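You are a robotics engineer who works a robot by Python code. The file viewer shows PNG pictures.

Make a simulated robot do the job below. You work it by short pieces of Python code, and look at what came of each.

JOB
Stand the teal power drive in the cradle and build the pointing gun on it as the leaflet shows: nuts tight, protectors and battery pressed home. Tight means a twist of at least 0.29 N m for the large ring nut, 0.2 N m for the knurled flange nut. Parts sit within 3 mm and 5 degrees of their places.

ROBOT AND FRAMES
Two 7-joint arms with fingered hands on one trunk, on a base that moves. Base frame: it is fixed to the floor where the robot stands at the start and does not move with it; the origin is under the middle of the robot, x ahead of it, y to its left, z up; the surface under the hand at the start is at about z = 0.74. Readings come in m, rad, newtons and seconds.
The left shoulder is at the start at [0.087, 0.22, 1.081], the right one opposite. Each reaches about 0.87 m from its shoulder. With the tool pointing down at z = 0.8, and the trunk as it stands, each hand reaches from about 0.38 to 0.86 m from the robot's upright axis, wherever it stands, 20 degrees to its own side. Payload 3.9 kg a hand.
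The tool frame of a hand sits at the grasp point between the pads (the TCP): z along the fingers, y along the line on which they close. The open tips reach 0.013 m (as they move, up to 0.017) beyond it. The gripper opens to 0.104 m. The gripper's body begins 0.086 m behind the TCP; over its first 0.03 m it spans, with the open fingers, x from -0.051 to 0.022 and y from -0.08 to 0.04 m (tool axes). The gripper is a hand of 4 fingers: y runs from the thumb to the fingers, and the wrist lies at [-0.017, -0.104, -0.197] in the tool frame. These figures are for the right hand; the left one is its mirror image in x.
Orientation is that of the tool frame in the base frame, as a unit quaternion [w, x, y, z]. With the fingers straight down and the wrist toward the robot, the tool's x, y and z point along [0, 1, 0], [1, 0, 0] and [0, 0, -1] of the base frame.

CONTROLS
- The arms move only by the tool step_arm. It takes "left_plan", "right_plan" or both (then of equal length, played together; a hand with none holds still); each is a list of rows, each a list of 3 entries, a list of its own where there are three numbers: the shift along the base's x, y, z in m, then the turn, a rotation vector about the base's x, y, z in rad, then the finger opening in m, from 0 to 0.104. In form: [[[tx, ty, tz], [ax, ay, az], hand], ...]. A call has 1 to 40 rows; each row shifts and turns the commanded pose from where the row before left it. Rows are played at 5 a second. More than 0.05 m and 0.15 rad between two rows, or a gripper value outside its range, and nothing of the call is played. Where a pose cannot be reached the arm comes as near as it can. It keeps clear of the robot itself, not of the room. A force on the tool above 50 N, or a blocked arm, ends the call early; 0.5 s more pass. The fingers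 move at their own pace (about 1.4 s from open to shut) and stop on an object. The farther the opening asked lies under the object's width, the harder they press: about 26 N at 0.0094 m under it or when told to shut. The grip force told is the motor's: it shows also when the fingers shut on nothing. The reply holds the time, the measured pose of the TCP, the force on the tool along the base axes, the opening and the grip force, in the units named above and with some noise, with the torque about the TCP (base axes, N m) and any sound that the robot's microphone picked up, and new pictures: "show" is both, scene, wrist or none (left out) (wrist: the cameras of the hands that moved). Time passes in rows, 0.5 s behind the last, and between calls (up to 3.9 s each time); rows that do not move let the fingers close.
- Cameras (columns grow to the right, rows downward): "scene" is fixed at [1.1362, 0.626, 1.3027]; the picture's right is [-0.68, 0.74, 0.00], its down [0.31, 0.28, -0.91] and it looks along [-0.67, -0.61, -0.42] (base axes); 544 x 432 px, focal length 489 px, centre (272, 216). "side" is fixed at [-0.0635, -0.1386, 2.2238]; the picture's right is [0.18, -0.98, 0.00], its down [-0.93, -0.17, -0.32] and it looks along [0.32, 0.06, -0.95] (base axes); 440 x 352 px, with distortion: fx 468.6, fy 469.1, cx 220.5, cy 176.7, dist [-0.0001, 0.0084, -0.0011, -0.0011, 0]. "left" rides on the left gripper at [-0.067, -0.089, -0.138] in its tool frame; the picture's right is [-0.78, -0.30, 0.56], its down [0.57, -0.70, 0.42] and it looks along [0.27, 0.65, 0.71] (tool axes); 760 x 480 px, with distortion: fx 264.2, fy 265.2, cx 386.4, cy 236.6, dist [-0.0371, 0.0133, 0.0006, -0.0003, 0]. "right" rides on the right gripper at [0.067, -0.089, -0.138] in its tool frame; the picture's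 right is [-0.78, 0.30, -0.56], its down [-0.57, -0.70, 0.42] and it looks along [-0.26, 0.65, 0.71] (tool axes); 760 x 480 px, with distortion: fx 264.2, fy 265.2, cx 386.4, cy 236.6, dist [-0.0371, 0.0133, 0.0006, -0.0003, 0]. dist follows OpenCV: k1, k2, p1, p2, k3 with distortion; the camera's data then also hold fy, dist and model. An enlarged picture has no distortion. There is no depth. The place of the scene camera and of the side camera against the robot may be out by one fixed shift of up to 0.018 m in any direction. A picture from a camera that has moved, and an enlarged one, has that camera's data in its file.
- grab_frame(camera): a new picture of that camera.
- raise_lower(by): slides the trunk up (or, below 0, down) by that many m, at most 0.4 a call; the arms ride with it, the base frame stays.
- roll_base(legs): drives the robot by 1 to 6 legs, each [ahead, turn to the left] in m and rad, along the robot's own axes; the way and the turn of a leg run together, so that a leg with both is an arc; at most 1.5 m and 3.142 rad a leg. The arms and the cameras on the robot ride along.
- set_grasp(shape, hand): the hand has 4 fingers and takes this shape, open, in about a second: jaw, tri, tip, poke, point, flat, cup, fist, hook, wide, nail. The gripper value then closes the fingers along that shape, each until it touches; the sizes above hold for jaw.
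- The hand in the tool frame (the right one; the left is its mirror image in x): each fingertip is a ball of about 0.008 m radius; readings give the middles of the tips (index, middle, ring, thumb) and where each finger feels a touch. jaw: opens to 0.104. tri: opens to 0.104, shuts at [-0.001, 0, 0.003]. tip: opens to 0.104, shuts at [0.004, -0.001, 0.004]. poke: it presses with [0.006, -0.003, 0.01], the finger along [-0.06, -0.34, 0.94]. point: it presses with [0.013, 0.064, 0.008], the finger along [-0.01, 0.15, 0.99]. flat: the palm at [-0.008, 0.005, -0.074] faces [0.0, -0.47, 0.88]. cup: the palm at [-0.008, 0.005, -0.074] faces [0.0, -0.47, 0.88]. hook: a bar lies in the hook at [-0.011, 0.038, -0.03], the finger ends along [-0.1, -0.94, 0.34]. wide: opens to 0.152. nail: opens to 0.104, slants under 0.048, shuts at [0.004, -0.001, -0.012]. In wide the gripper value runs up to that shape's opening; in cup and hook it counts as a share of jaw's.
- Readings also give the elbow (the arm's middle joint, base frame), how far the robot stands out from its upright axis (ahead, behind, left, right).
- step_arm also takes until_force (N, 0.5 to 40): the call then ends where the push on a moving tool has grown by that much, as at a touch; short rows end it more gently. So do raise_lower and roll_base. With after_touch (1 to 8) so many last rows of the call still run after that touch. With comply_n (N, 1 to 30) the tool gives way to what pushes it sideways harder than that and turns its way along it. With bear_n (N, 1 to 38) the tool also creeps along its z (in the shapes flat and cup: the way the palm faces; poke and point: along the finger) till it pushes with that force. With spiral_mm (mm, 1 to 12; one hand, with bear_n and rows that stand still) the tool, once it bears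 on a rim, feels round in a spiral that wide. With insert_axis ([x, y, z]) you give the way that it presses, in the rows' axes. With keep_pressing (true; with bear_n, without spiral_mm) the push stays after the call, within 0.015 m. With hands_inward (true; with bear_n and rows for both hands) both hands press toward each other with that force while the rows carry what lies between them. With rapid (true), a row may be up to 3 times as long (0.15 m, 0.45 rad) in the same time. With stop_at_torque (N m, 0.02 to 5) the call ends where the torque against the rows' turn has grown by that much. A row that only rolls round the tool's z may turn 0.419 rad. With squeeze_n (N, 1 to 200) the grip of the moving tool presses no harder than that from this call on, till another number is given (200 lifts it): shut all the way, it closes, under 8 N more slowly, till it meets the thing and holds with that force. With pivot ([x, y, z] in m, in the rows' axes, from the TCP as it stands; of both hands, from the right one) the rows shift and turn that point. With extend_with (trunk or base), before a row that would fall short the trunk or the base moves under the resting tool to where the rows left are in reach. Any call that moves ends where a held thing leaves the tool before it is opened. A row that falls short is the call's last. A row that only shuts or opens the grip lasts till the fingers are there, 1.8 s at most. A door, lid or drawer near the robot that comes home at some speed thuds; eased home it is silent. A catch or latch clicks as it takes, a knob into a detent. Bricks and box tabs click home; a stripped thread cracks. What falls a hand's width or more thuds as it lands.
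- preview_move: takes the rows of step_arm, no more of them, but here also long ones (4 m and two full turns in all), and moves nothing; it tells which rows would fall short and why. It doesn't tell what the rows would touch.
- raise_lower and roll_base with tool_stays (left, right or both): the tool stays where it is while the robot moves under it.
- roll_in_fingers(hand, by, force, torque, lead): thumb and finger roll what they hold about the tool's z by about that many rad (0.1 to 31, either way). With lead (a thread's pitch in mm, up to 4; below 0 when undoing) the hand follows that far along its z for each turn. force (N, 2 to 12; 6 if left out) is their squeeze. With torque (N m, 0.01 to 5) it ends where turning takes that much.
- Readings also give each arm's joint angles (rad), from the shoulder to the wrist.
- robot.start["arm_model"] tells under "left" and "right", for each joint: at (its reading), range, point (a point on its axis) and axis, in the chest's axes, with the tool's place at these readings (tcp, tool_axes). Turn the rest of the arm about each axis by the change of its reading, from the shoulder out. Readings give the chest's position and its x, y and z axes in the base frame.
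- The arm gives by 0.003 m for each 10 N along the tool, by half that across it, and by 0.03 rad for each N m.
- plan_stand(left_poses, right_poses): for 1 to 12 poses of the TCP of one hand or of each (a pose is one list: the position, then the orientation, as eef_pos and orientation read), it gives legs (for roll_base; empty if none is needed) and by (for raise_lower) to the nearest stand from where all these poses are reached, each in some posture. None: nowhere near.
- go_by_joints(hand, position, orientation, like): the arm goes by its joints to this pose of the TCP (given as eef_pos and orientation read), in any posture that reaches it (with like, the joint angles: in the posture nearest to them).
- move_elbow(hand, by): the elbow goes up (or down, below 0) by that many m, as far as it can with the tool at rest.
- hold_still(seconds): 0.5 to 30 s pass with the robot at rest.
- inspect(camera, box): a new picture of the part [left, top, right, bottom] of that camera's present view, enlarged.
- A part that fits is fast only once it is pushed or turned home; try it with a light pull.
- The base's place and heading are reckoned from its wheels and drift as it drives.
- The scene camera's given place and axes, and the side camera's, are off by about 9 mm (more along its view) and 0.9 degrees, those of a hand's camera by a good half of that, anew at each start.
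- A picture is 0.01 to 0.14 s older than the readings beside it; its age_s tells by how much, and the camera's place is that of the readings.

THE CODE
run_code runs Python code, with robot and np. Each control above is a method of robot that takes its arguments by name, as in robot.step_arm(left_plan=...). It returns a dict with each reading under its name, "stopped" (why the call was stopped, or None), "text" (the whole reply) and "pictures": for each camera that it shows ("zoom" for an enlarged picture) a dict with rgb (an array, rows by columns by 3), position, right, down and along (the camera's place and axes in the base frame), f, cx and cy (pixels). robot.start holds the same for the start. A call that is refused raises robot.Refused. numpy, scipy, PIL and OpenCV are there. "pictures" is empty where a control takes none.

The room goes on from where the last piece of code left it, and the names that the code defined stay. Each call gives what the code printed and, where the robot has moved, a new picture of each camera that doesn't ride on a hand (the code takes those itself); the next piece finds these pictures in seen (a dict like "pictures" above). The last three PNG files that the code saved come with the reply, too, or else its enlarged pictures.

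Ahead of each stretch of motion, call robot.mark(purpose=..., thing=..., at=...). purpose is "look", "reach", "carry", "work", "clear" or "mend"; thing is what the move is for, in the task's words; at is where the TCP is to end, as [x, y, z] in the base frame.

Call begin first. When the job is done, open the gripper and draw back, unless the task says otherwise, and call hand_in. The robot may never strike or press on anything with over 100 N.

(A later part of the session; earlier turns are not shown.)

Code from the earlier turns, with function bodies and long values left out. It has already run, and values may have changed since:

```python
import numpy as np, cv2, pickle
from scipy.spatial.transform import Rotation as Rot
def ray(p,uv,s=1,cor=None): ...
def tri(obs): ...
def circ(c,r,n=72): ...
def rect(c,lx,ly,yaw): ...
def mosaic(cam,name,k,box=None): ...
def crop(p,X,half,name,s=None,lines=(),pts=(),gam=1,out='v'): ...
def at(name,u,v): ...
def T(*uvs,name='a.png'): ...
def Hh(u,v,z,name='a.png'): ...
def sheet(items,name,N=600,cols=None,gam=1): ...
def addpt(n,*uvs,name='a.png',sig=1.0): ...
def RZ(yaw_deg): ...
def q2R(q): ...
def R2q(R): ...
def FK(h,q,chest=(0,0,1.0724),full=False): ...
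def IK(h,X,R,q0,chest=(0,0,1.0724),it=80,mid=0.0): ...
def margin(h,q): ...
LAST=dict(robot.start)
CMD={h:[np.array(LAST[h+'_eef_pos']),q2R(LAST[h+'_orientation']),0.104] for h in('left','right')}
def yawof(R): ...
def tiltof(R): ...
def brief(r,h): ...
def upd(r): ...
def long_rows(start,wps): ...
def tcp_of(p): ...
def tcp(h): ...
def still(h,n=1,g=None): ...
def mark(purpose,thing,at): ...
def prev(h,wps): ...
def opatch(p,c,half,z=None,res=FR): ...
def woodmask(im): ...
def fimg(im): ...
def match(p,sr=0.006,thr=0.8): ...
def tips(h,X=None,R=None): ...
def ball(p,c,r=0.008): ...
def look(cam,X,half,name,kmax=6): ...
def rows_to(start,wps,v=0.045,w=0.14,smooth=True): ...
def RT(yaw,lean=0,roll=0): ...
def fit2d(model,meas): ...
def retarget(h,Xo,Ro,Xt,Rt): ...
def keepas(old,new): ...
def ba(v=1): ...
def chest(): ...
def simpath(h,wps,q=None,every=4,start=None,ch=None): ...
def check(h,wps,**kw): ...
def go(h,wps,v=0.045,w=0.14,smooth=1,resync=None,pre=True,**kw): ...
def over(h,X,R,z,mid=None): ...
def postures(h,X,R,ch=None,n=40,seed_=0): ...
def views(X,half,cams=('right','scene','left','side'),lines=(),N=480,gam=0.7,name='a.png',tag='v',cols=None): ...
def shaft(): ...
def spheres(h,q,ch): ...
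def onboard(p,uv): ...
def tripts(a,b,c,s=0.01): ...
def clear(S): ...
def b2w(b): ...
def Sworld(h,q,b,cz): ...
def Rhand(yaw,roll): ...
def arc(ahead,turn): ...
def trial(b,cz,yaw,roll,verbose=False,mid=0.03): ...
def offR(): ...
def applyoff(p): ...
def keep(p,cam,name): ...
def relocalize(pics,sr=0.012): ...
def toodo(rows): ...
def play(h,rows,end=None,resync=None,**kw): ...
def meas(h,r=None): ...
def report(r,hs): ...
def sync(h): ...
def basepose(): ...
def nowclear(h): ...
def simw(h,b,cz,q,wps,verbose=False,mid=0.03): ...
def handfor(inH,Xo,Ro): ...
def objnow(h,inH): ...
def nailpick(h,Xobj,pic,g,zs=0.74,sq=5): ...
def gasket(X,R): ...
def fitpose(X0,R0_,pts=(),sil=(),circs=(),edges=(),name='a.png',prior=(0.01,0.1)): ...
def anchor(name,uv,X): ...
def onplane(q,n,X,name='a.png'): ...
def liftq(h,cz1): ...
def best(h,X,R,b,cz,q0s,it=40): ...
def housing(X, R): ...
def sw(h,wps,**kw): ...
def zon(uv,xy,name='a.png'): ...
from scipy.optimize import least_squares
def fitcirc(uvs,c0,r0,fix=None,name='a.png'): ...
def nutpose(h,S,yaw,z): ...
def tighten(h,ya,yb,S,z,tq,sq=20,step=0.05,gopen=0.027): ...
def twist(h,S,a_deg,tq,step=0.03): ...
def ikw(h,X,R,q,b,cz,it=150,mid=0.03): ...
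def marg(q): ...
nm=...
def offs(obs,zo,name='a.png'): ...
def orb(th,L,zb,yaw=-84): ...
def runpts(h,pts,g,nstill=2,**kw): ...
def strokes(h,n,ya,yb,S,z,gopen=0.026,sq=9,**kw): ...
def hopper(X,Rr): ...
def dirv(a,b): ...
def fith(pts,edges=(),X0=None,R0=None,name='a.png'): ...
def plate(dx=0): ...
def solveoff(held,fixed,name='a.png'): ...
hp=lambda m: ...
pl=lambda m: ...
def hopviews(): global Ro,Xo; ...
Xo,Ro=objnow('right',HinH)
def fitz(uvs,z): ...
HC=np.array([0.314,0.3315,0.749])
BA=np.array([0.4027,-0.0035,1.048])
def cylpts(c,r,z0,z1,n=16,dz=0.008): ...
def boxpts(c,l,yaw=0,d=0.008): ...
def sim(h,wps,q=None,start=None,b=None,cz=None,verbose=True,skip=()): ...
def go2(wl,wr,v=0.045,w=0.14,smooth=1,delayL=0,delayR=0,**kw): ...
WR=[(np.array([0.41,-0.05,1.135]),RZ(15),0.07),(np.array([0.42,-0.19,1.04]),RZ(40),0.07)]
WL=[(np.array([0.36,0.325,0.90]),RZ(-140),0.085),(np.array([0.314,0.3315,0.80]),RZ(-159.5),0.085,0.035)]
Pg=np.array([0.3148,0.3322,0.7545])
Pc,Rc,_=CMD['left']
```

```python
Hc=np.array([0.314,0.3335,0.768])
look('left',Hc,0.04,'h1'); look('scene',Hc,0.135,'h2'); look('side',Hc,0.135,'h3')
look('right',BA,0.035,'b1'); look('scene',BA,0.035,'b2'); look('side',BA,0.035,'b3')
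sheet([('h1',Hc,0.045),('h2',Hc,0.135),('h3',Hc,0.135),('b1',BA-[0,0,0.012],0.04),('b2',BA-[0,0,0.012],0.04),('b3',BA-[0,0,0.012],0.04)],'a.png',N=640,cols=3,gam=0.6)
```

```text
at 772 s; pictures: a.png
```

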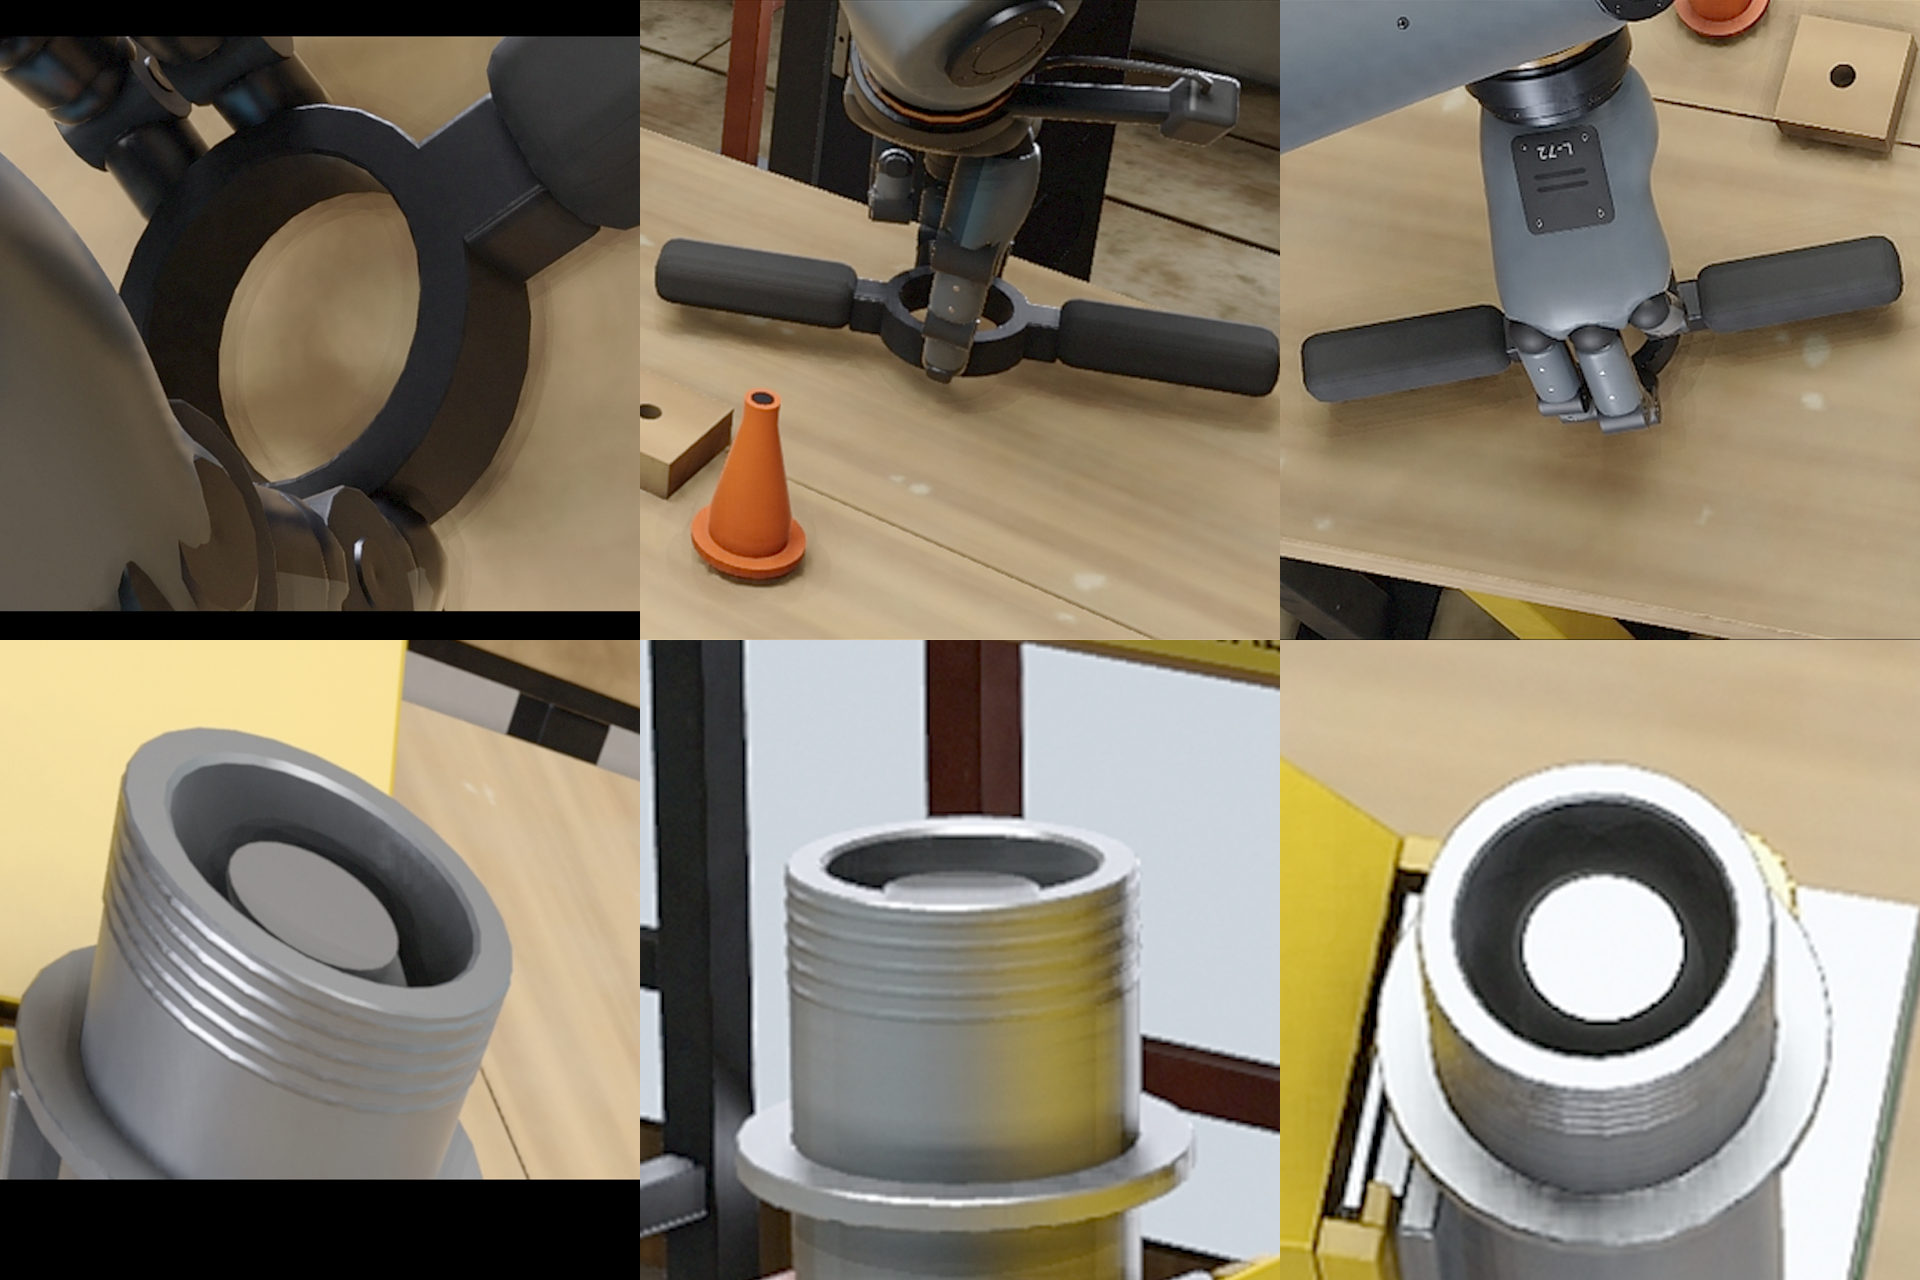

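```python
bo=[(787,864),(850,828),(960,817),(1080,830),(1139,865),(1080,897),(960,908),(850,897),(1420,925),(1470,812),(1597,763),(1722,812),(1774,925),(1722,1040),(1597,1087),(1470,1040)]
bR=[(124,775),(150,737),(210,728),(300,748),(400,800),(480,880),(512,960),(495,1000),(440,1018),(340,1000),(230,940),(150,860)]
print('fixed',fitcirc(bo,BA,0.022)); print('right',fitz(bR,1.048), fitcirc(bo+bR,BA,0.022))
print('rotor',fitcirc([(1522,948),(1604,874),(1686,948),(1604,1023),(884,888),(960,873),(1040,888)],[0.4027,-0.0035,1.045],0.01), fitz([(228,870),(270,841),(350,865),(398,940),(365,970),(280,935)],1.045))
print('collar',fitcirc([(738,1148),(800,1184),(960,1205),(1120,1184),(1193,1140),(1380,1020),(1430,1150),(1600,1228),(1780,1150),(1829,1020)],[0.4027,-0.0035,1.013],0.029))
R0=Rot.from_euler('z',-69.5,degrees=True)
cs=[(0.018,0.0228,uv) for uv in [(310,152),(360,162),(405,210),(420,280),(400,370),(360,445),(305,480),(225,200),(170,280)]]+[(0.018,0.0298,uv) for uv in [(325,104),(385,117),(465,260),(455,360),(410,455),(150,220)]]+[(0,0.0226,uv) for uv in [(350,191),(300,210),(245,275),(219,360),(235,440)]]+[(0,0.0298,uv) for uv in [(529,310),(515,390),(475,480)]]
pts=[([-0.0287,-0.008,0.018],(416,146)),([-0.0287,0.008,0.018],(466,238))]
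Xf,Rf=fitpose([0.314,0.3335,0.759],R0,pts=pts,circs=cs)
Xh,Rh=tcp_of('h1'); print(Xh)
DinH=(Rh.inv().apply(Xf-Xh),Rh.inv()*Rf); print(DinH[0])
def handle(X,R):
    L=[circ([0,0,0.018],0.0298),circ([0,0,0.018],0.0228),circ([0,0,0],0.0226),circ([0,0,0],0.0298),np.array([[-0.125,0,0.009],[0.125,0,0.009]])]
    for s in(-1,1): L.append(np.array([[0.0287*s,-0.008,0.018],[0.04*s,-0.008,0.018],[0.04*s,0.008,0.018],[0.0287*s,0.008,0.018]])); L.append(np.array([[0.04*s,-0.013,0.009],[0.125*s,-0.013,0.009],[0.125*s,0.013,0.009],[0.04*s,0.013,0.009],[0.04*s,-0.013,0.009]]))
    return [X+R.apply(l) for l in L]
LL=handle(Xf,Rf)
sheet([('h1',Hc,0.045,LL),('h2',Hc,0.135,LL),('h3',Hc,0.135,LL)],'b.png',N=640,cols=3,gam=0.6)
```

```text
fixed (array([ 0.4023, -0.0034,  1.0484,  0.022 ]), np.float64(0.0011007320261358054))
right (array([ 0.4008, -0.0041,  0.022 ]), np.float64(0.0006)) (array([ 0.4014, -0.004 ,  1.0481,  0.022 ]), np.float64(0.0016012151068830957))
rotor (array([ 0.4012, -0.0045,  1.044 ,  0.0101]), np.float64(0.00012150118691444355)) (array([ 0.3997, -0.0057,  0.0098]), np.float64(0.0007))
collar (array([ 0.4034, -0.003 ,  1.0132,  0.0284]), np.float64(0.0007726101515397911))
fit [0.3133 0.3308 0.7576] tilt xy deg [1.39 0.04] yaw -68.03 err [0.2 0.2] [0.2 0.4 0.4 0.  0.3 0.9 0.8 2.2 1.9 0.2 0.5 0.4 0.4 0.1 0.3 0.4 0.4 0.1 0.4 0.7 0.1 0.8 0. ]
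[0.315  0.331  0.7738]
[-0.0005  0.0017  0.0162]
at 772 s; pictures: b.png
```

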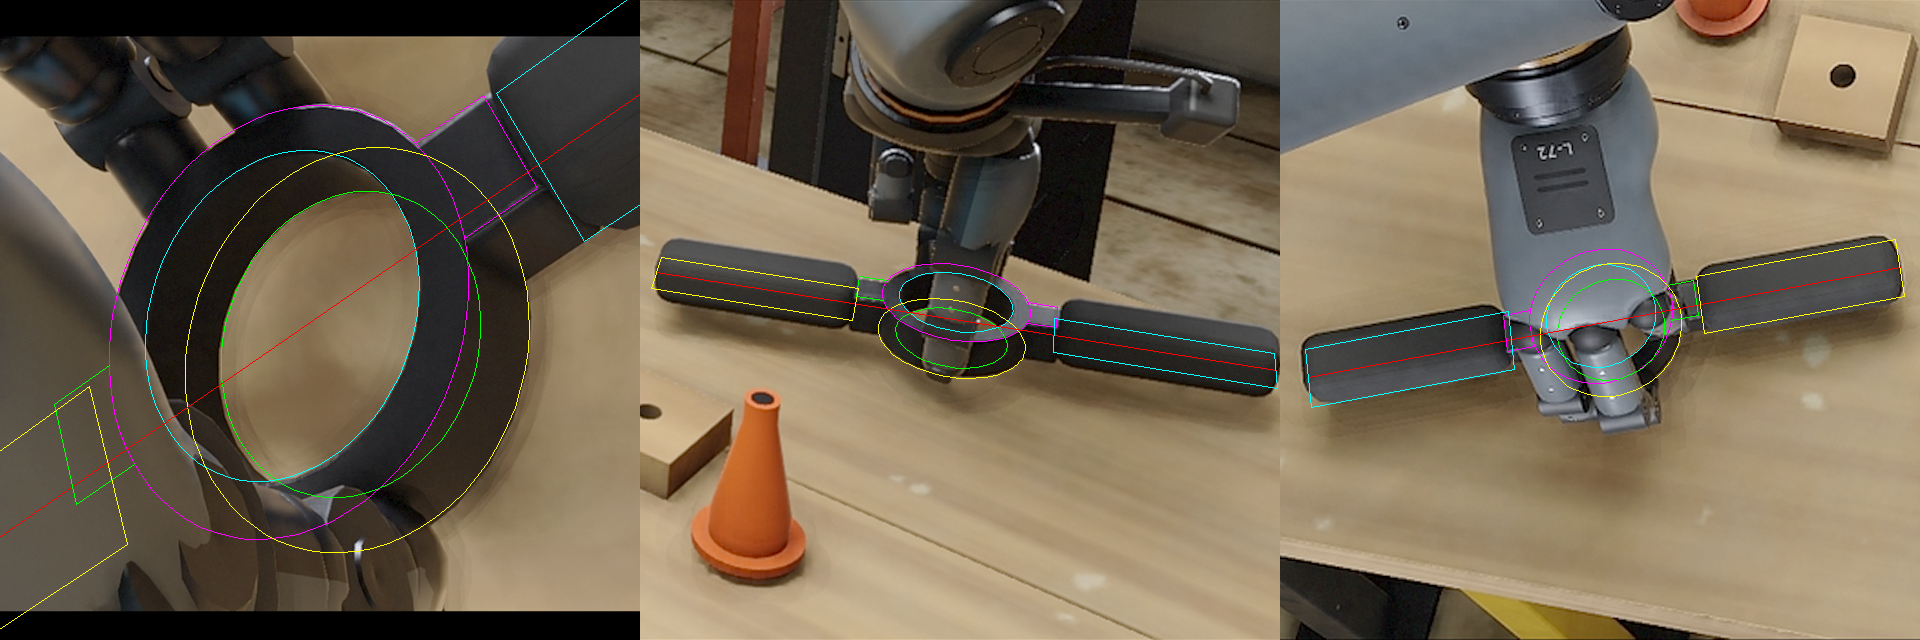

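```python
Rf2=Rot.from_rotvec(np.radians([0,0.8,0]))*Rot.from_euler('z',-68.5,degrees=True)
DinH=(Rh.inv().apply(Xf-Xh),Rh.inv()*Rf2)
BA=np.array([0.4023,-0.0034,1.048])
Pt,Rt=handfor(DinH,[BA[0],BA[1],1.054],Rot.from_euler('z',0.5,degrees=True)); print(Pt,yawof(Rt),tiltof(Rt))
WL=[(np.array([0.318,0.331,0.84]),RZ(-157),0.0,0.03),(np.array([0.36,0.27,1.03]),RZ(-115),0.0),(np.array([0.395,0.16,1.10]),Rt,0.0),(Pt+[0,0.015,0.022],Rt,0.0),(Pt,Rt,0.0,0.012)]
q,_=sim('left',WL)
mark('carry','two-arm handle',Pt)
r=go('left',WL)
Xo,Ro=objnow('left',DinH); print(Xo,Ro.as_euler('xyz',degrees=True))
LL=handle(Xo,Ro)[:4]+[circ(BA,0.022)]
views(BA+[0,0,0.005],0.04,cams=('left','scene','right','side'),lines=LL,N=800,cols=2,gam=0.55)
```

```text
[ 0.4026 -0.0019  1.0702] -90.47645920527401 [0.6009 0.8046]
[0.318 0.331 0.84 ] -136 e0.1779 dq0.65 [ 0.12 -0.19  1.19  1.52  2.86 -2.01 -3.  ] {}
[0.36 0.27 1.03] -94 e0.1700 dq0.07 [ 0.76 -0.36  1.82  2.14  2.33 -2.01 -3.  ] {}
[0.395 0.16  1.1  ] -90 e0.1353 dq1.73 [-0.51  2.16  0.81  1.79  2.62 -1.21 -0.88] {'hopper': (0.027, 7)}
[0.403 0.013 1.092] -90 e0.0000 dq0.07 [-0.91  2.49  1.24  1.68  2.56 -1.02 -0.67] {}
[ 0.403 -0.002  1.07 ] -90 e0.0000 dq0.03 [-0.97  2.52  1.26  1.7   2.52 -0.96 -0.65] {'barrel': (0.033, 8)}
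PREVIEW left hand would fall short: row 2, 3, 4, 5, 6, 7, 8, 9 (row 2: joint 6, 7 at its end (1 is at the shoulder); short by 0.015 m and 0.803 rad; another posture of the arm reaches the last pose; with extend_with the robot looks for a place from which the rows are in reach)
left fingertips at the last pose, as now bent (base frame): [[0.394, -0.037, 1.066], [0.415, -0.036, 1.066], [0.434, -0.001, 1.135], [0.405, 0.031, 1.068]]
Traceback (most recent call last):
  File "code248", line 8, in <module>
    r=go('left',WL)
RuntimeError: not in reach
at 772 s; pictures: scene, side
```

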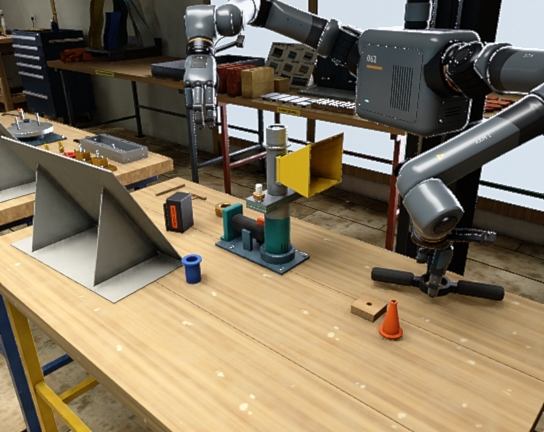

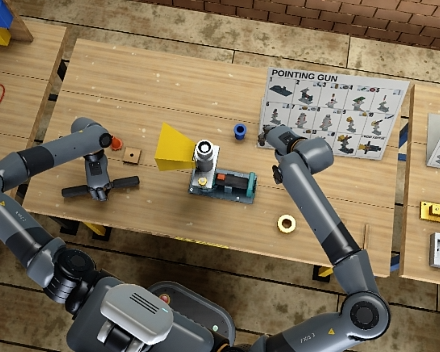

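```python
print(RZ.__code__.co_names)
R0=Rot.from_matrix(np.array([[0,1,0],[1,0,0],[0,0,-1]]).T)
print(yawof(RZ(-157)),tiltof(RZ(-157)),yawof(CMD['left'][1]))
# names that helpers rely on
import types
used=set()
for k,v in list(globals().items()):
    if isinstance(v,types.FunctionType) and v.__globals__ is globals():
        def nm(c):
            s=set(c.co_names)
            for x in c.co_consts:
                if isinstance(x,types.CodeType): s|=nm(x)
            return s
        used|={n for n in nm(v.__code__) if n in globals() and not isinstance(globals()[n],(types.FunctionType,types.ModuleType))}
print(sorted(used))
WL=[(np.array([0.318,0.331,0.84]),RZ(-157),0.0,0.03),(np.array([0.36,0.27,1.03]),RZ(-115),0.0),(np.array([0.395,0.16,1.10]),Rt,0.0),(Pt+[0,0.015,0.022],Rt,0.0),(Pt,Rt,0.0,0.012)]
q,_=sim('left',WL); print(check('left',WL))
```

```text
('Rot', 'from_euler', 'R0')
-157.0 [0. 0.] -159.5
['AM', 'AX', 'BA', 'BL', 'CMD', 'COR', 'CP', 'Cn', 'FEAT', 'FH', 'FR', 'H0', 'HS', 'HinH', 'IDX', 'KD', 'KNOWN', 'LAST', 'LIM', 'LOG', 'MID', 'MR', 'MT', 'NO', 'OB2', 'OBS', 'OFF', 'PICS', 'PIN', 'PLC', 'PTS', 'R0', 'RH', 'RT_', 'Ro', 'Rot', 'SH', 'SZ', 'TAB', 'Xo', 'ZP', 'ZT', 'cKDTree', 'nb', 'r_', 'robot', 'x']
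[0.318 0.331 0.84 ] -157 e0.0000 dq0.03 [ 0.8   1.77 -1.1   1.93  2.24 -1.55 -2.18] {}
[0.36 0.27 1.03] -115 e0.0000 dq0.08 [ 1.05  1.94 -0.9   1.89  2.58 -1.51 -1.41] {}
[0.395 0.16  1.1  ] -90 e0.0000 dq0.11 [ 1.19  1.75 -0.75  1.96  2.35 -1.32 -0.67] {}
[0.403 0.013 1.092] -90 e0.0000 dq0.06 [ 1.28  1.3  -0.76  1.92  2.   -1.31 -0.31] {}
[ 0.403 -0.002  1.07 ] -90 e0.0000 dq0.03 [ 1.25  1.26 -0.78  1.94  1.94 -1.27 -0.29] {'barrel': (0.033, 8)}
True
at 772 s; pictures: scene, side
```

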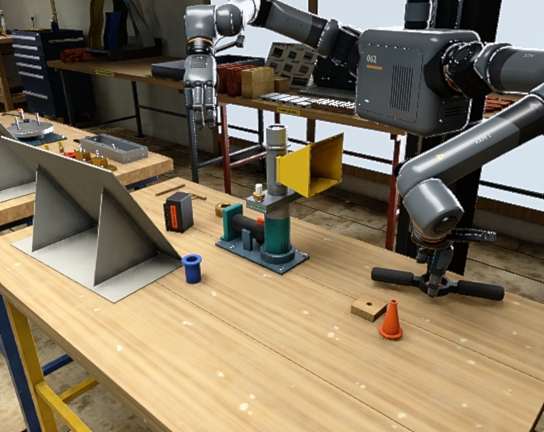

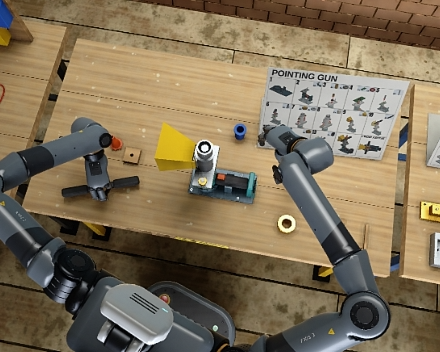

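```python
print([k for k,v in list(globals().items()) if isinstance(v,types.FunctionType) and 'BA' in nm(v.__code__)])
mark('carry','two-arm handle',Pt)
r=go('left',WL,pre=False)
Xo,Ro=objnow('left',DinH); print(Xo,Ro.as_euler('xyz',degrees=True))
LL=handle(Xo,Ro)[:4]+[circ(BA,0.022)]
views(BA+[0,0,0.005],0.04,cams=('left','scene','right','side'),lines=LL,N=800,cols=2,gam=0.55)
```

```text
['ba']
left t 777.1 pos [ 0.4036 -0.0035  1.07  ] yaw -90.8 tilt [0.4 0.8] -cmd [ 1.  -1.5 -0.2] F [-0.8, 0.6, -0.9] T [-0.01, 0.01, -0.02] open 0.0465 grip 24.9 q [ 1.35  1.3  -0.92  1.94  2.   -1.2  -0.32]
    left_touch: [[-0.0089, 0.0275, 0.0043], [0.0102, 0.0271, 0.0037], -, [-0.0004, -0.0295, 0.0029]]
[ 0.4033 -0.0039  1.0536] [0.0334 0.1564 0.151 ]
at 777 s; pictures: scene, side, a.png
```

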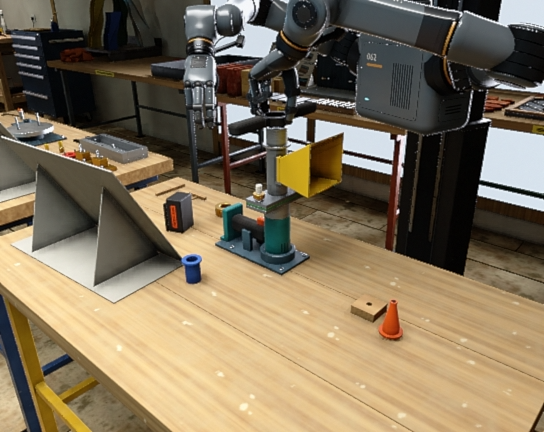

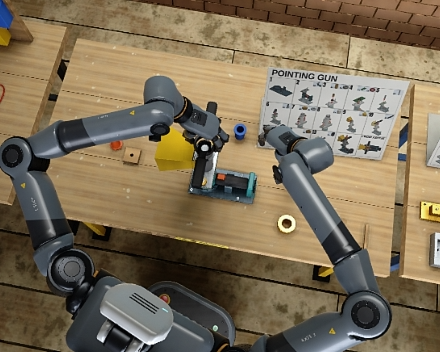

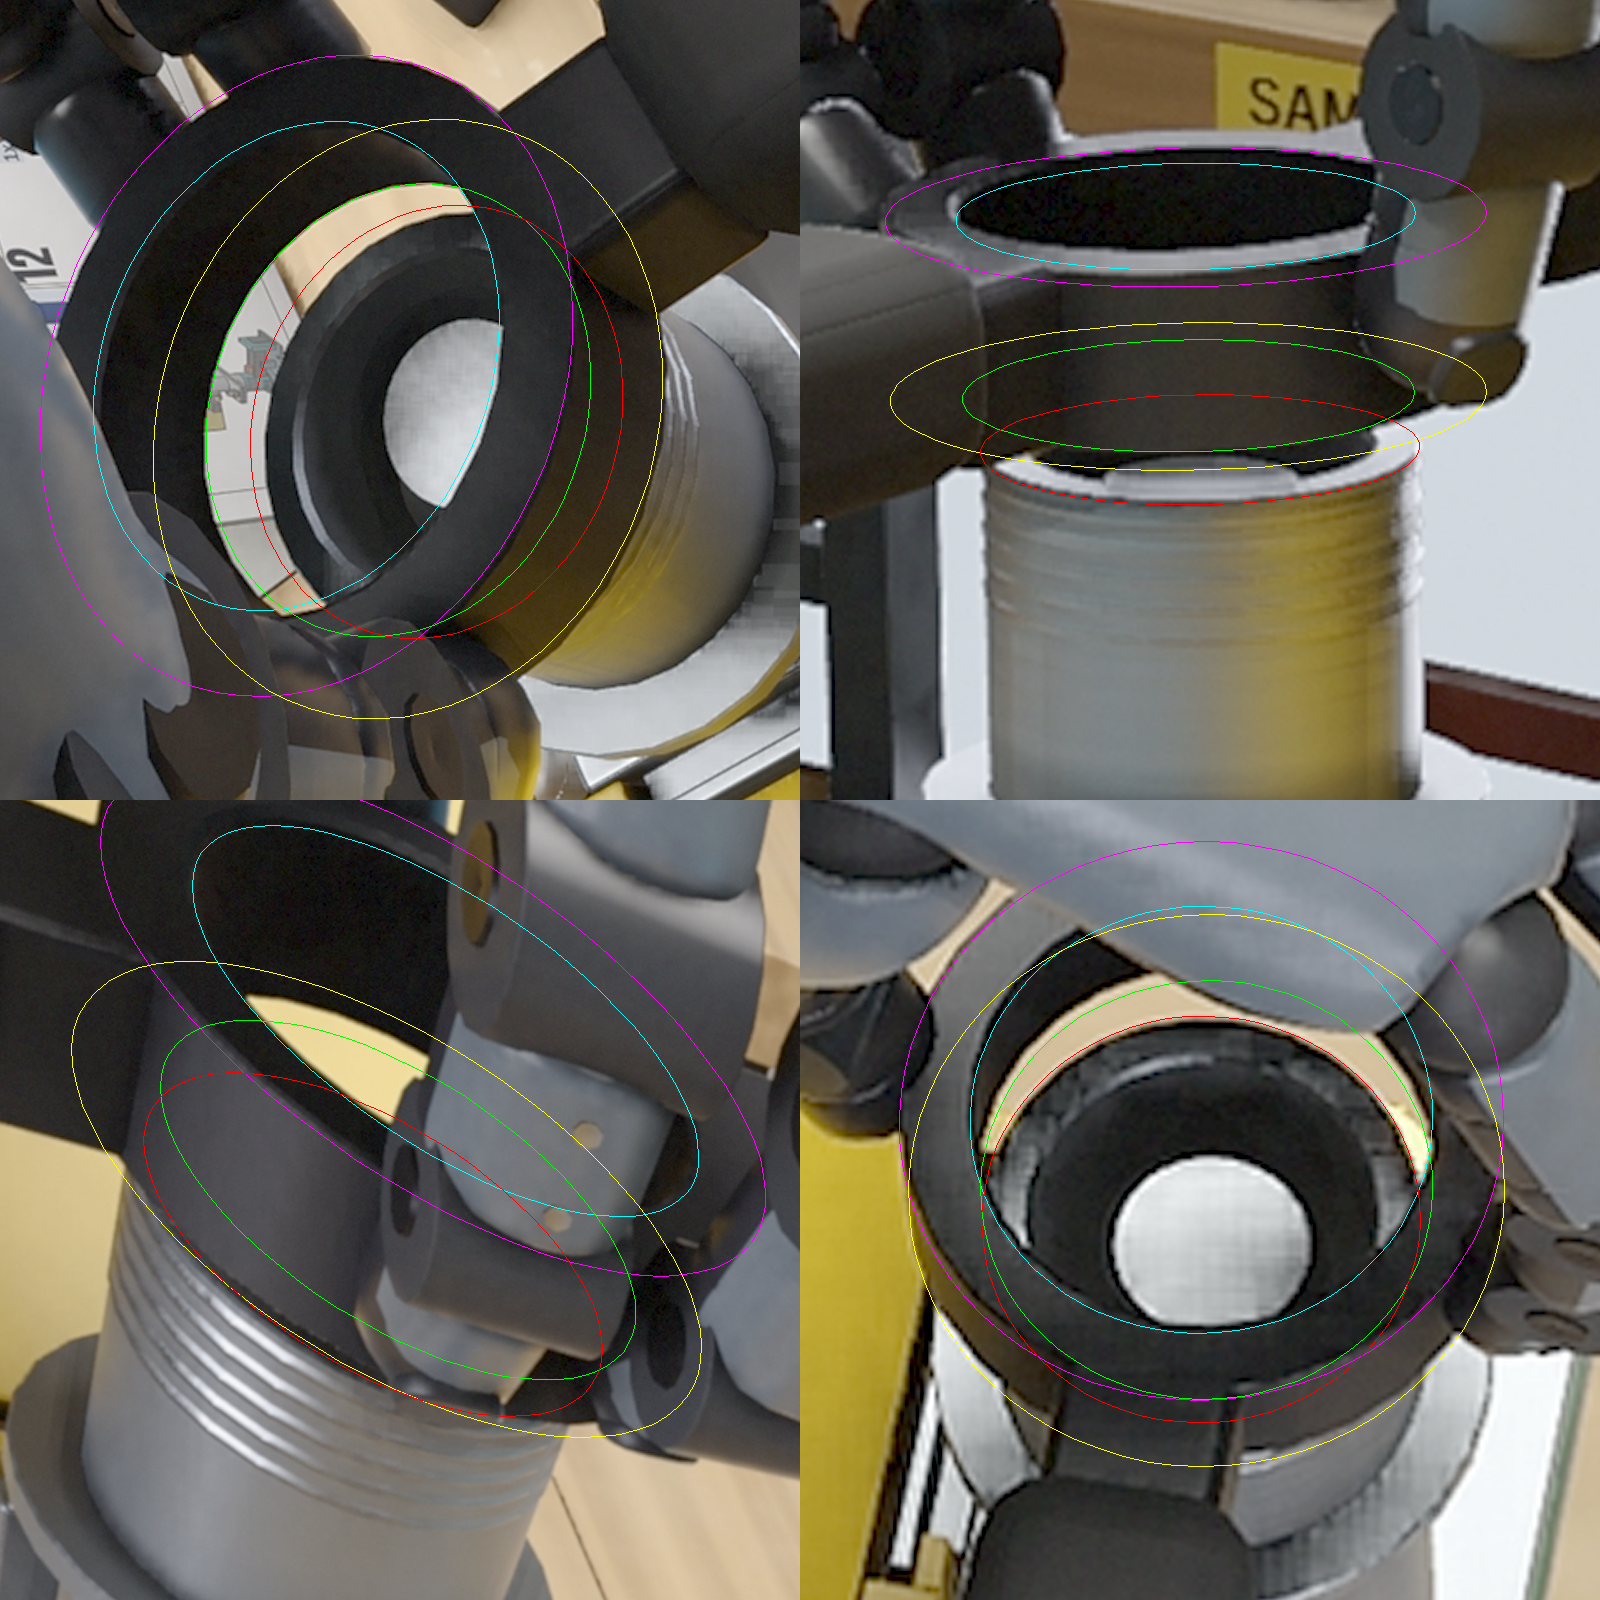

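```python
def relfit(Xo_,Ro_,Xb,V,name='a.png',sn=0.0015,tilt=False):
    """V: per view (held [(z,r,uv)], fixed [(z,r,uv)]); z None = side outline of a cylinder. Gives true centre of the held part relative to Xb"""
    th=np.linspace(0,2*np.pi,1440); U=np.stack([np.cos(th),np.sin(th),0*th],1)
    def ry(uv): P,q=at(name,*uv); t,d=ray(P,q); return t,d[0]
    D=[([(z,r)+ry(uv) for z,r,uv in a],[(z,r)+ry(uv) for z,r,uv in b]) for a,b in V]
    def dist(X,R,z,r,t,d):
        a=R.apply([0,0,1])
        if z is None: n=np.cross(a,d); return abs((X-t)@n)/np.linalg.norm(n)-r
        c=X+a*z; Q=c+R.apply(U*r)-t; W=Q-np.outer(Q@d,d); k=np.linalg.norm(W,axis=1); i=k.argmin()
        wc=(c-t)-((c-t)@d)*d; return k[i]*np.sign(W[i]@(W[i]-wc))
    I=Rot.identity()
    def res(x,raw=False):
        o=[]; R=Rot.from_rotvec([x[3],x[4],0])*Ro_
        for j,(a,b) in enumerate(D):
            s=x[5+3*j:8+3*j]
            o+=[dist(Xo_+x[:3]+s,R,*m) for m in a]+[dist(np.array(Xb)+s,I,*m) for m in b]
        if raw: return np.array(o)
        return np.concatenate([np.array(o)/0.0002,x[:3]/0.004,x[3:5]/(0.05 if tilt else 1e-4),x[5:]/sn])
    s=least_squares(res,np.zeros(5+3*len(D)),loss='soft_l1',f_scale=2,x_scale=[1e-3]*3+[1e-2]*2+[1e-3]*(3*len(D)))
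    rel=Xo_+s.x[:3]-np.array(Xb); R=Rot.from_rotvec([s.x[3],s.x[4],0])*Ro_
    print('shift',(s.x[:3]*1e3).round(2),'rel mm',(rel*1e3).round(2),'tilt',np.degrees(R.apply([0,0,1])[:2]).round(2),'views',(s.x[5:].reshape(-1,3)*1e3).round(1).tolist(),'res',(res(s.x,True)*1e3).round(1))
    return rel,R
C=lambda z,r,L:[(z,r,uv) for uv in L]
V=[(C(0,0.0226,[(420,183),(330,205),(250,295),(207,420),(215,520),(275,612)])+C(0.018,0.0228,[(490,250),(502,330),(480,440),(440,515)]), C(0,0.022,[(470,213),(400,220),(330,268),(285,350),(267,450),(280,530),(320,600)])+C(-0.035,0.022,[(770,450),(760,540),(700,640),(600,688)])),
   (C(0.018,0.0228,[(958,207),(1180,148),(1180,248),(1320,232),(1050,238)])+C(0.018,0.0298,[(1180,130),(1180,268)])+C(0,0.0298,[(1180,457),(1340,445)]), C(0,0.022,[(1200,503),(1060,488),(1350,484)])+C(None,0.022,[(991,700),(1423,700)])),
   (C(0,0.0226,[(985,1130),(1030,1040),(1130,982)])+C(0.018,0.0228,[(1100,1308),(1200,1327),(1330,1295),(1420,1190)])+C(0,0.0298,[(935,1290),(1010,1405),(1400,1395)]), C(0,0.022,[(1000,1140),(1070,1062),(1200,1022),(1330,1058),(1400,1135)])),
   (C(0,0.0226,[(250,995),(340,1010),(425,1057)])+C(0,0.0298,[(125,1160),(200,1245),(330,1340),(560,1420)]), C(None,0.022,[(95,1370),(540,1520)])+C(-0.035,0.022,[(85,1480),(130,1560)]))]
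rel,Rr=relfit(Xo,Ro,BA,V)
rel3,_=relfit(Xo,Ro,BA,V[:3])
```

```text
shift [0.47 0.31 1.76] rel mm [ 1.51 -0.24  7.38] tilt [ 0.16 -0.03] views [[-0.9, 0.6, -0.6], [-0.3, 0.2, 0.3], [-1.1, -0.3, 1.6], [-1.9, -2.4, 1.5]] res [-0.3 -0.8  0.1  0.1 -0.2 -0.3  0.1 -0.1 -0.1 -0.2  0.6 -0.3 -0.4  0.3  0.6  0.4 -0.1  0.   0.5  0.3 -0.3 -0.1  0.3  0.2  0.6  0.4  0.1 -0.1 -0.6 -0.6 -0.1
  0.2  0.2 -0.2 -0.1 -0.1 -0.7 -0.4 -0.   0.  -0.5 -0.4  0.7 -0.7 -0.2 -0.3 -0.1  0.1 -0.  -0.  -0.2 -0.4  0.4  0.3 -0.  -0.1  0.1 -0.1  0.1 -0.1 -0.4]
shift [0.47 0.21 1.62] rel mm [ 1.51 -0.34  7.24] tilt [ 0.16 -0.03] views [[-0.9, 0.6, -0.5], [-0.2, 0.3, 0.4], [-1.0, -0.2, 1.5]] res [-0.2 -0.7  0.1  0.  -0.2 -0.4  0.1 -0.1 -0.1 -0.2  0.6 -0.3 -0.4  0.4  0.6  0.4 -0.1  0.   0.5  0.3 -0.3 -0.1  0.3  0.3  0.6  0.4  0.  -0.  -0.5 -0.5 -0.2
  0.2  0.1 -0.1 -0.2 -0.2 -0.8 -0.4 -0.   0.1 -0.4 -0.4  0.6 -0.7 -0.2 -0.2 -0.   0.1 -0.  -0.1]
at 777 s; pictures: none, as the robot has not moved
```

```python
Pc,Rc,_=CMD['left']
P1=Pc+[-0.0015,0.0003,-0.0055]
mark('carry','two-arm handle',P1)
r=go('left',[(P1,Rc,0.0,0.002)],smooth=0,pre=False,until_force=2)
Xo,Ro=objnow('left',DinH); Xo=Xo+[0.0004,0.0003,0.0017]; print(Xo-BA)
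LL=handle(Xo,Ro)[:4]+[circ(BA,0.022)]
views(BA+[0,0,0.005],0.04,cams=('left','scene','right','side'),lines=(),N=800,cols=2,gam=0.5)
```

```text
left t 778.1 pos [ 0.4003 -0.0017  1.065 ] yaw -90.9 tilt [0.6 0.8] -cmd [-0.8 -0.1  0.3] F [0.0, -0.3, -1.3] T [-0.04, 0.04, -0.03] open 0.0465 grip 24.4 q [ 1.34  1.31 -0.92  1.96  1.99 -1.19 -0.32]
    left_touch: [[-0.0085, 0.0281, 0.0035], [0.0105, 0.0272, 0.0043], -, [-0.0011, -0.0304, 0.0037]]
[-0.0018  0.0012  0.0031]
at 778 s; pictures: scene, side, a.png
```

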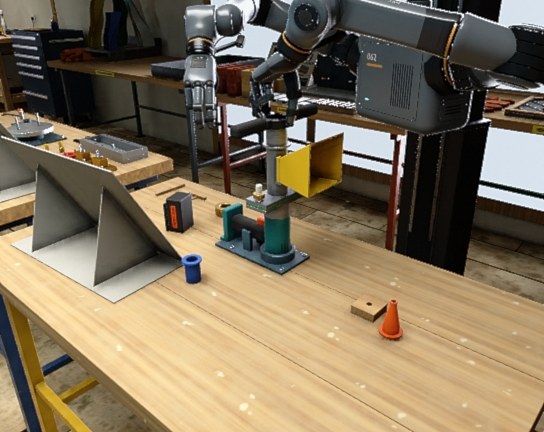

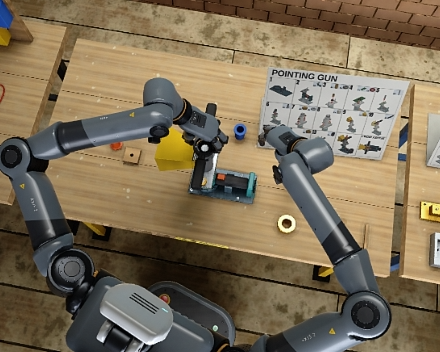

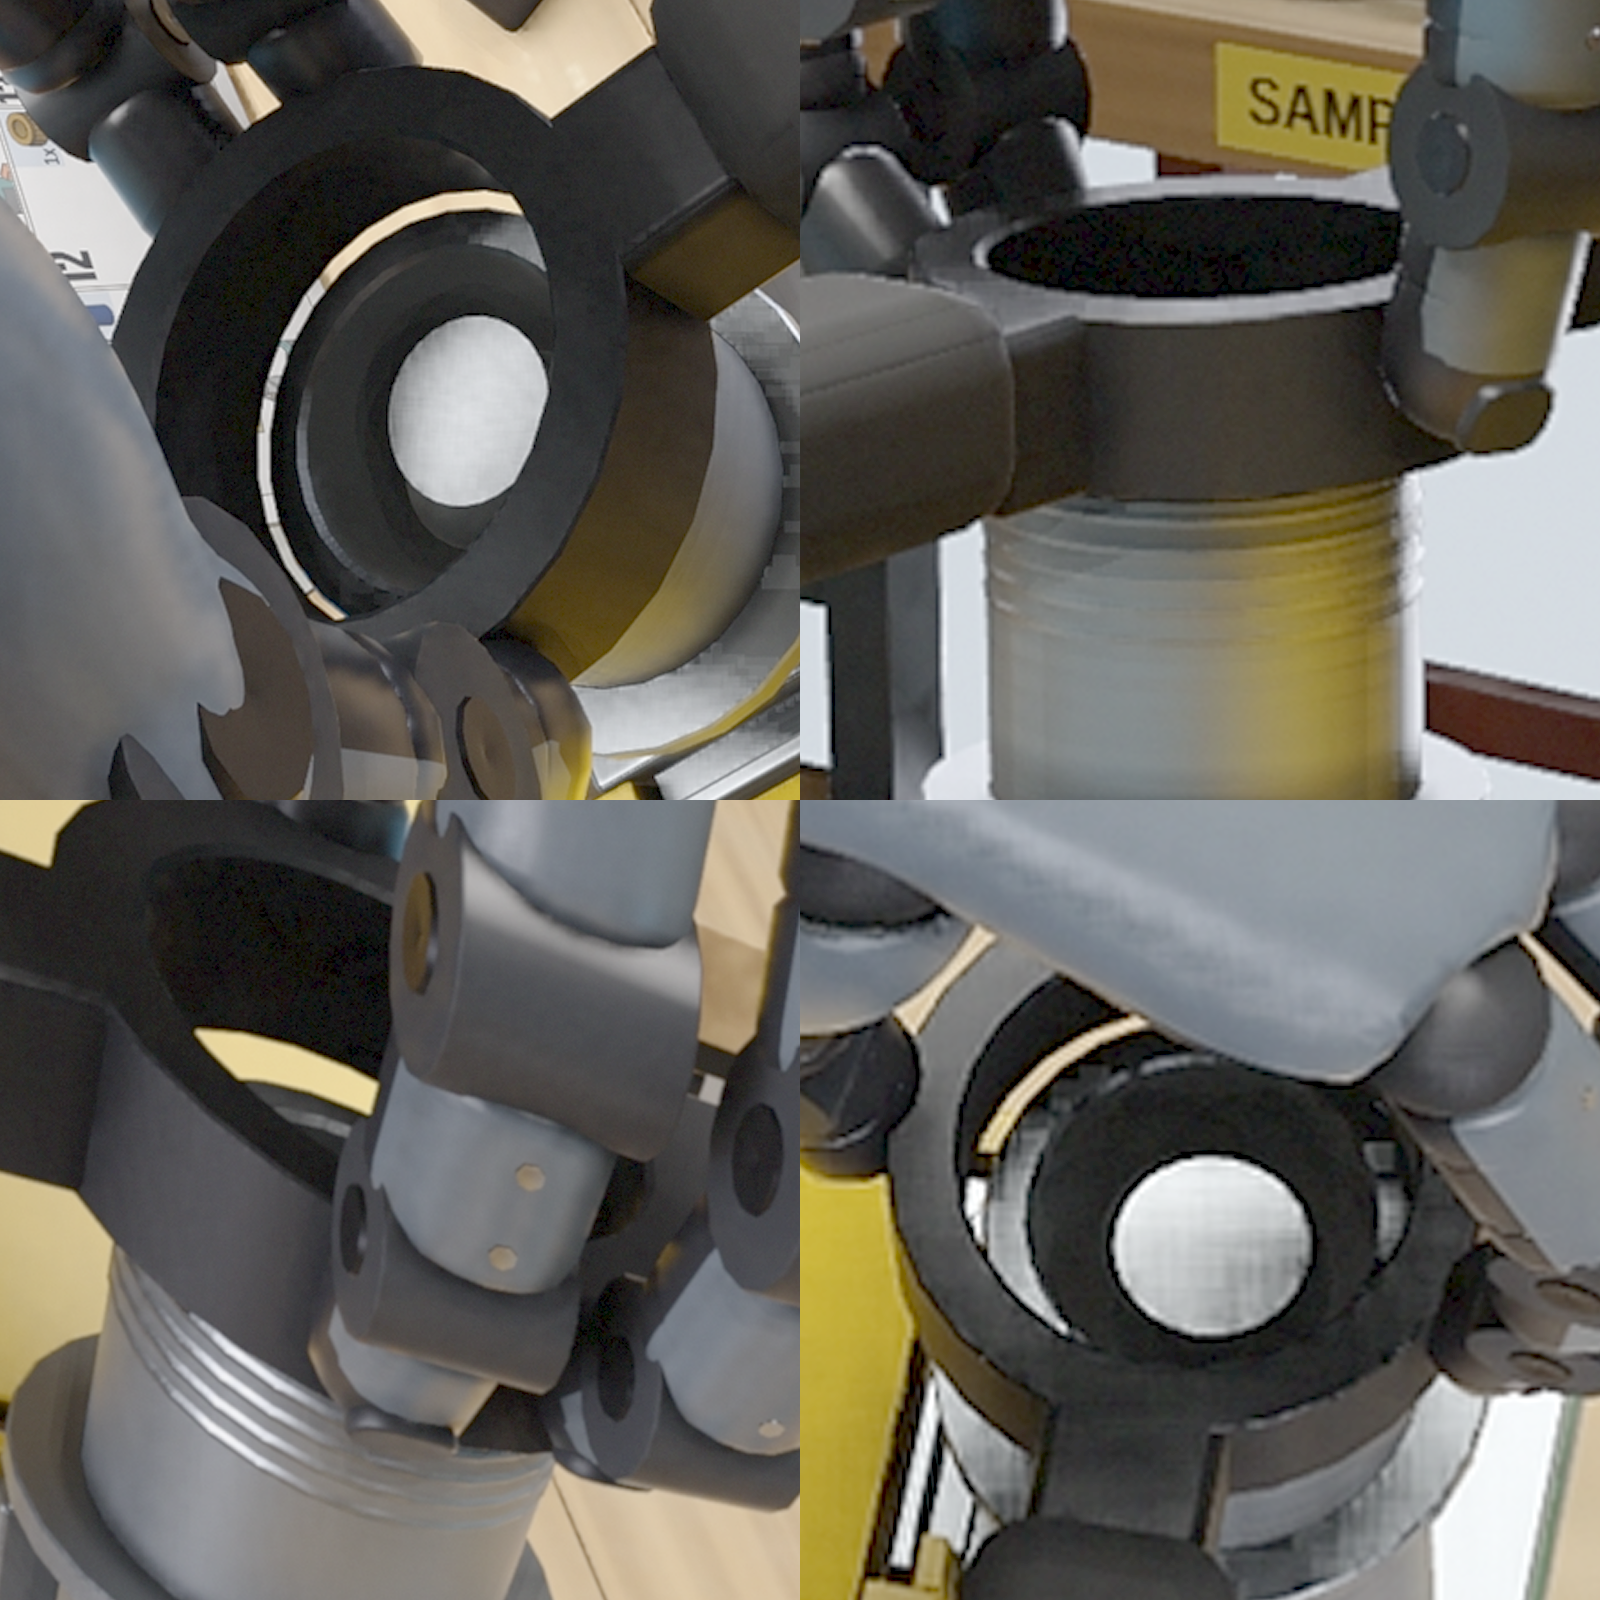

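```python
V=[(C(0,0.0226,[(470,190),(385,213),(300,305),(260,425),(268,530),(325,615)])+C(0.018,0.0228,[(530,225),(553,340),(530,455),(470,550)]), C(0,0.022,[(500,212),(420,217),(340,268),(292,350),(271,450),(285,540),(340,612)])+C(-0.035,0.022,[(783,470),(765,555),(700,648),(600,688)])),
   (C(0.018,0.0228,[(985,256),(1200,198),(1200,297),(1340,281),(1070,287)])+C(0.018,0.0298,[(1200,179),(1200,319)])+C(0,0.0298,[(1200,501),(1400,475)]), C(0,0.022,[(1200,505)])+C(None,0.022,[(991,700),(1423,700)])),
   (C(0,0.0226,[(980,1148),(1030,1066),(1130,1017)])+C(0.018,0.0228,[(955,1160),(985,1260),(1070,1338),(1200,1364),(1330,1322),(1410,1230)])+C(0.018,0.0298,[(890,1170)])+C(0,0.0298,[(925,1340),(1020,1445),(1400,1415)]), C(0,0.022,[(1000,1143),(1070,1062),(1140,1030),(986,1210)])),
   (C(0,0.0226,[(200,1027),(290,1040),(378,1080)])+C(0,0.0298,[(82,1192),(150,1285),(300,1385),(530,1450)]), C(None,0.022,[(95,1370),(540,1520)])+C(-0.035,0.022,[(85,1480),(130,1560)])+C(0,0.022,[(240,1080),(310,1090),(372,1115)]))]
rel,Rr=relfit(Xo,Ro,BA,V)
rel3,_=relfit(Xo,Ro,BA,V[:3])
```

```text
shift [ 0.64 -0.29 -0.15] rel mm [-1.15  0.89  2.97] tilt [0.03 0.  ] views [[-1.6, 1.1, 0.0], [-0.6, -0.3, -0.5], [-0.3, -0.4, 0.6], [-1.7, -2.0, 0.7]] res [-0.3 -0.5  0.1  0.1 -0.3 -0.3 -0.  -0.1 -0.3 -0.4  0.4 -0.  -0.3  0.2  0.2 -0.   0.  -0.1  0.5  0.3 -0.2 -0.2  0.6  0.1  0.6  0.1  0.3 -0.3 -0.3  0.5  0.3
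 -0.3  0.  -0.1 -0.7 -0.2 -0.1 -0.2 -0.2 -0.1 -0.4 -0.8  0.4  0.2  0.2  0.1 -0.3 -0.   0.2  0.  -0.4 -0.4 -0.   0.5 -0.7 -0.4  0.1 -0.1  0.1  0.  -0.1  0.3
 -0.   0.1]
shift [ 0.82 -0.37 -0.44] rel mm [-0.98  0.82  2.68] tilt [0.03 0.  ] views [[-1.6, 1.2, 0.2], [-0.7, -0.3, -0.2], [-0.4, -0.3, 0.6]] res [-0.4 -0.6  0.   0.1 -0.3 -0.2 -0.1 -0.1 -0.3 -0.4  0.5  0.  -0.3  0.3  0.3 -0.   0.  -0.   0.5  0.3 -0.2 -0.1  0.6  0.2  0.7  0.2  0.2 -0.3 -0.2  0.5  0.1
 -0.2 -0.  -0.1 -0.7 -0.2 -0.2 -0.3 -0.2 -0.  -0.4 -0.8  0.4  0.2  0.1  0.2 -0.2 -0.   0.2  0.1]
at 778 s; pictures: none, as the robot has not moved
```

```python
Pc,Rc,_=CMD['left']
P1=Pc+[0.0009,-0.0007,-0.0018]; P2=P1+[0,0,-0.009]
mark('carry','two-arm handle',P2)
r=go('left',[(P1,Rc,0.0,0.0008),(P2,Rc,0.0,0.001)],smooth=0,pre=False,until_force=3)
Xo,Ro=objnow('left',DinH); Xo=Xo+[0.0008,0.0,0.0015]; print(Xo-BA)
views(BA+[0,0,0.005],0.04,cams=('left','scene','right','side'),lines=(),N=800,cols=2,gam=0.5)
```

```text
left t 781.0 pos [ 0.4029 -0.0029  1.0545] yaw -90.4 tilt [0.5 0.9] -cmd [ 0.8 -0.5  0.6] F [0.3, 0.1, -0.8] T [0.02, 0.04, 0.03] open 0.0465 grip 25.1 q [ 1.32  1.31 -0.92  1.96  1.97 -1.17 -0.31]
    left_touch: [[-0.0091, 0.0284, 0.0033], [0.0102, 0.0268, 0.0041], -, [-0.0008, -0.0296, 0.0035]]
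[ 0.0014 -0.0006 -0.0078]
at 781 s; pictures: scene, side, a.png
```

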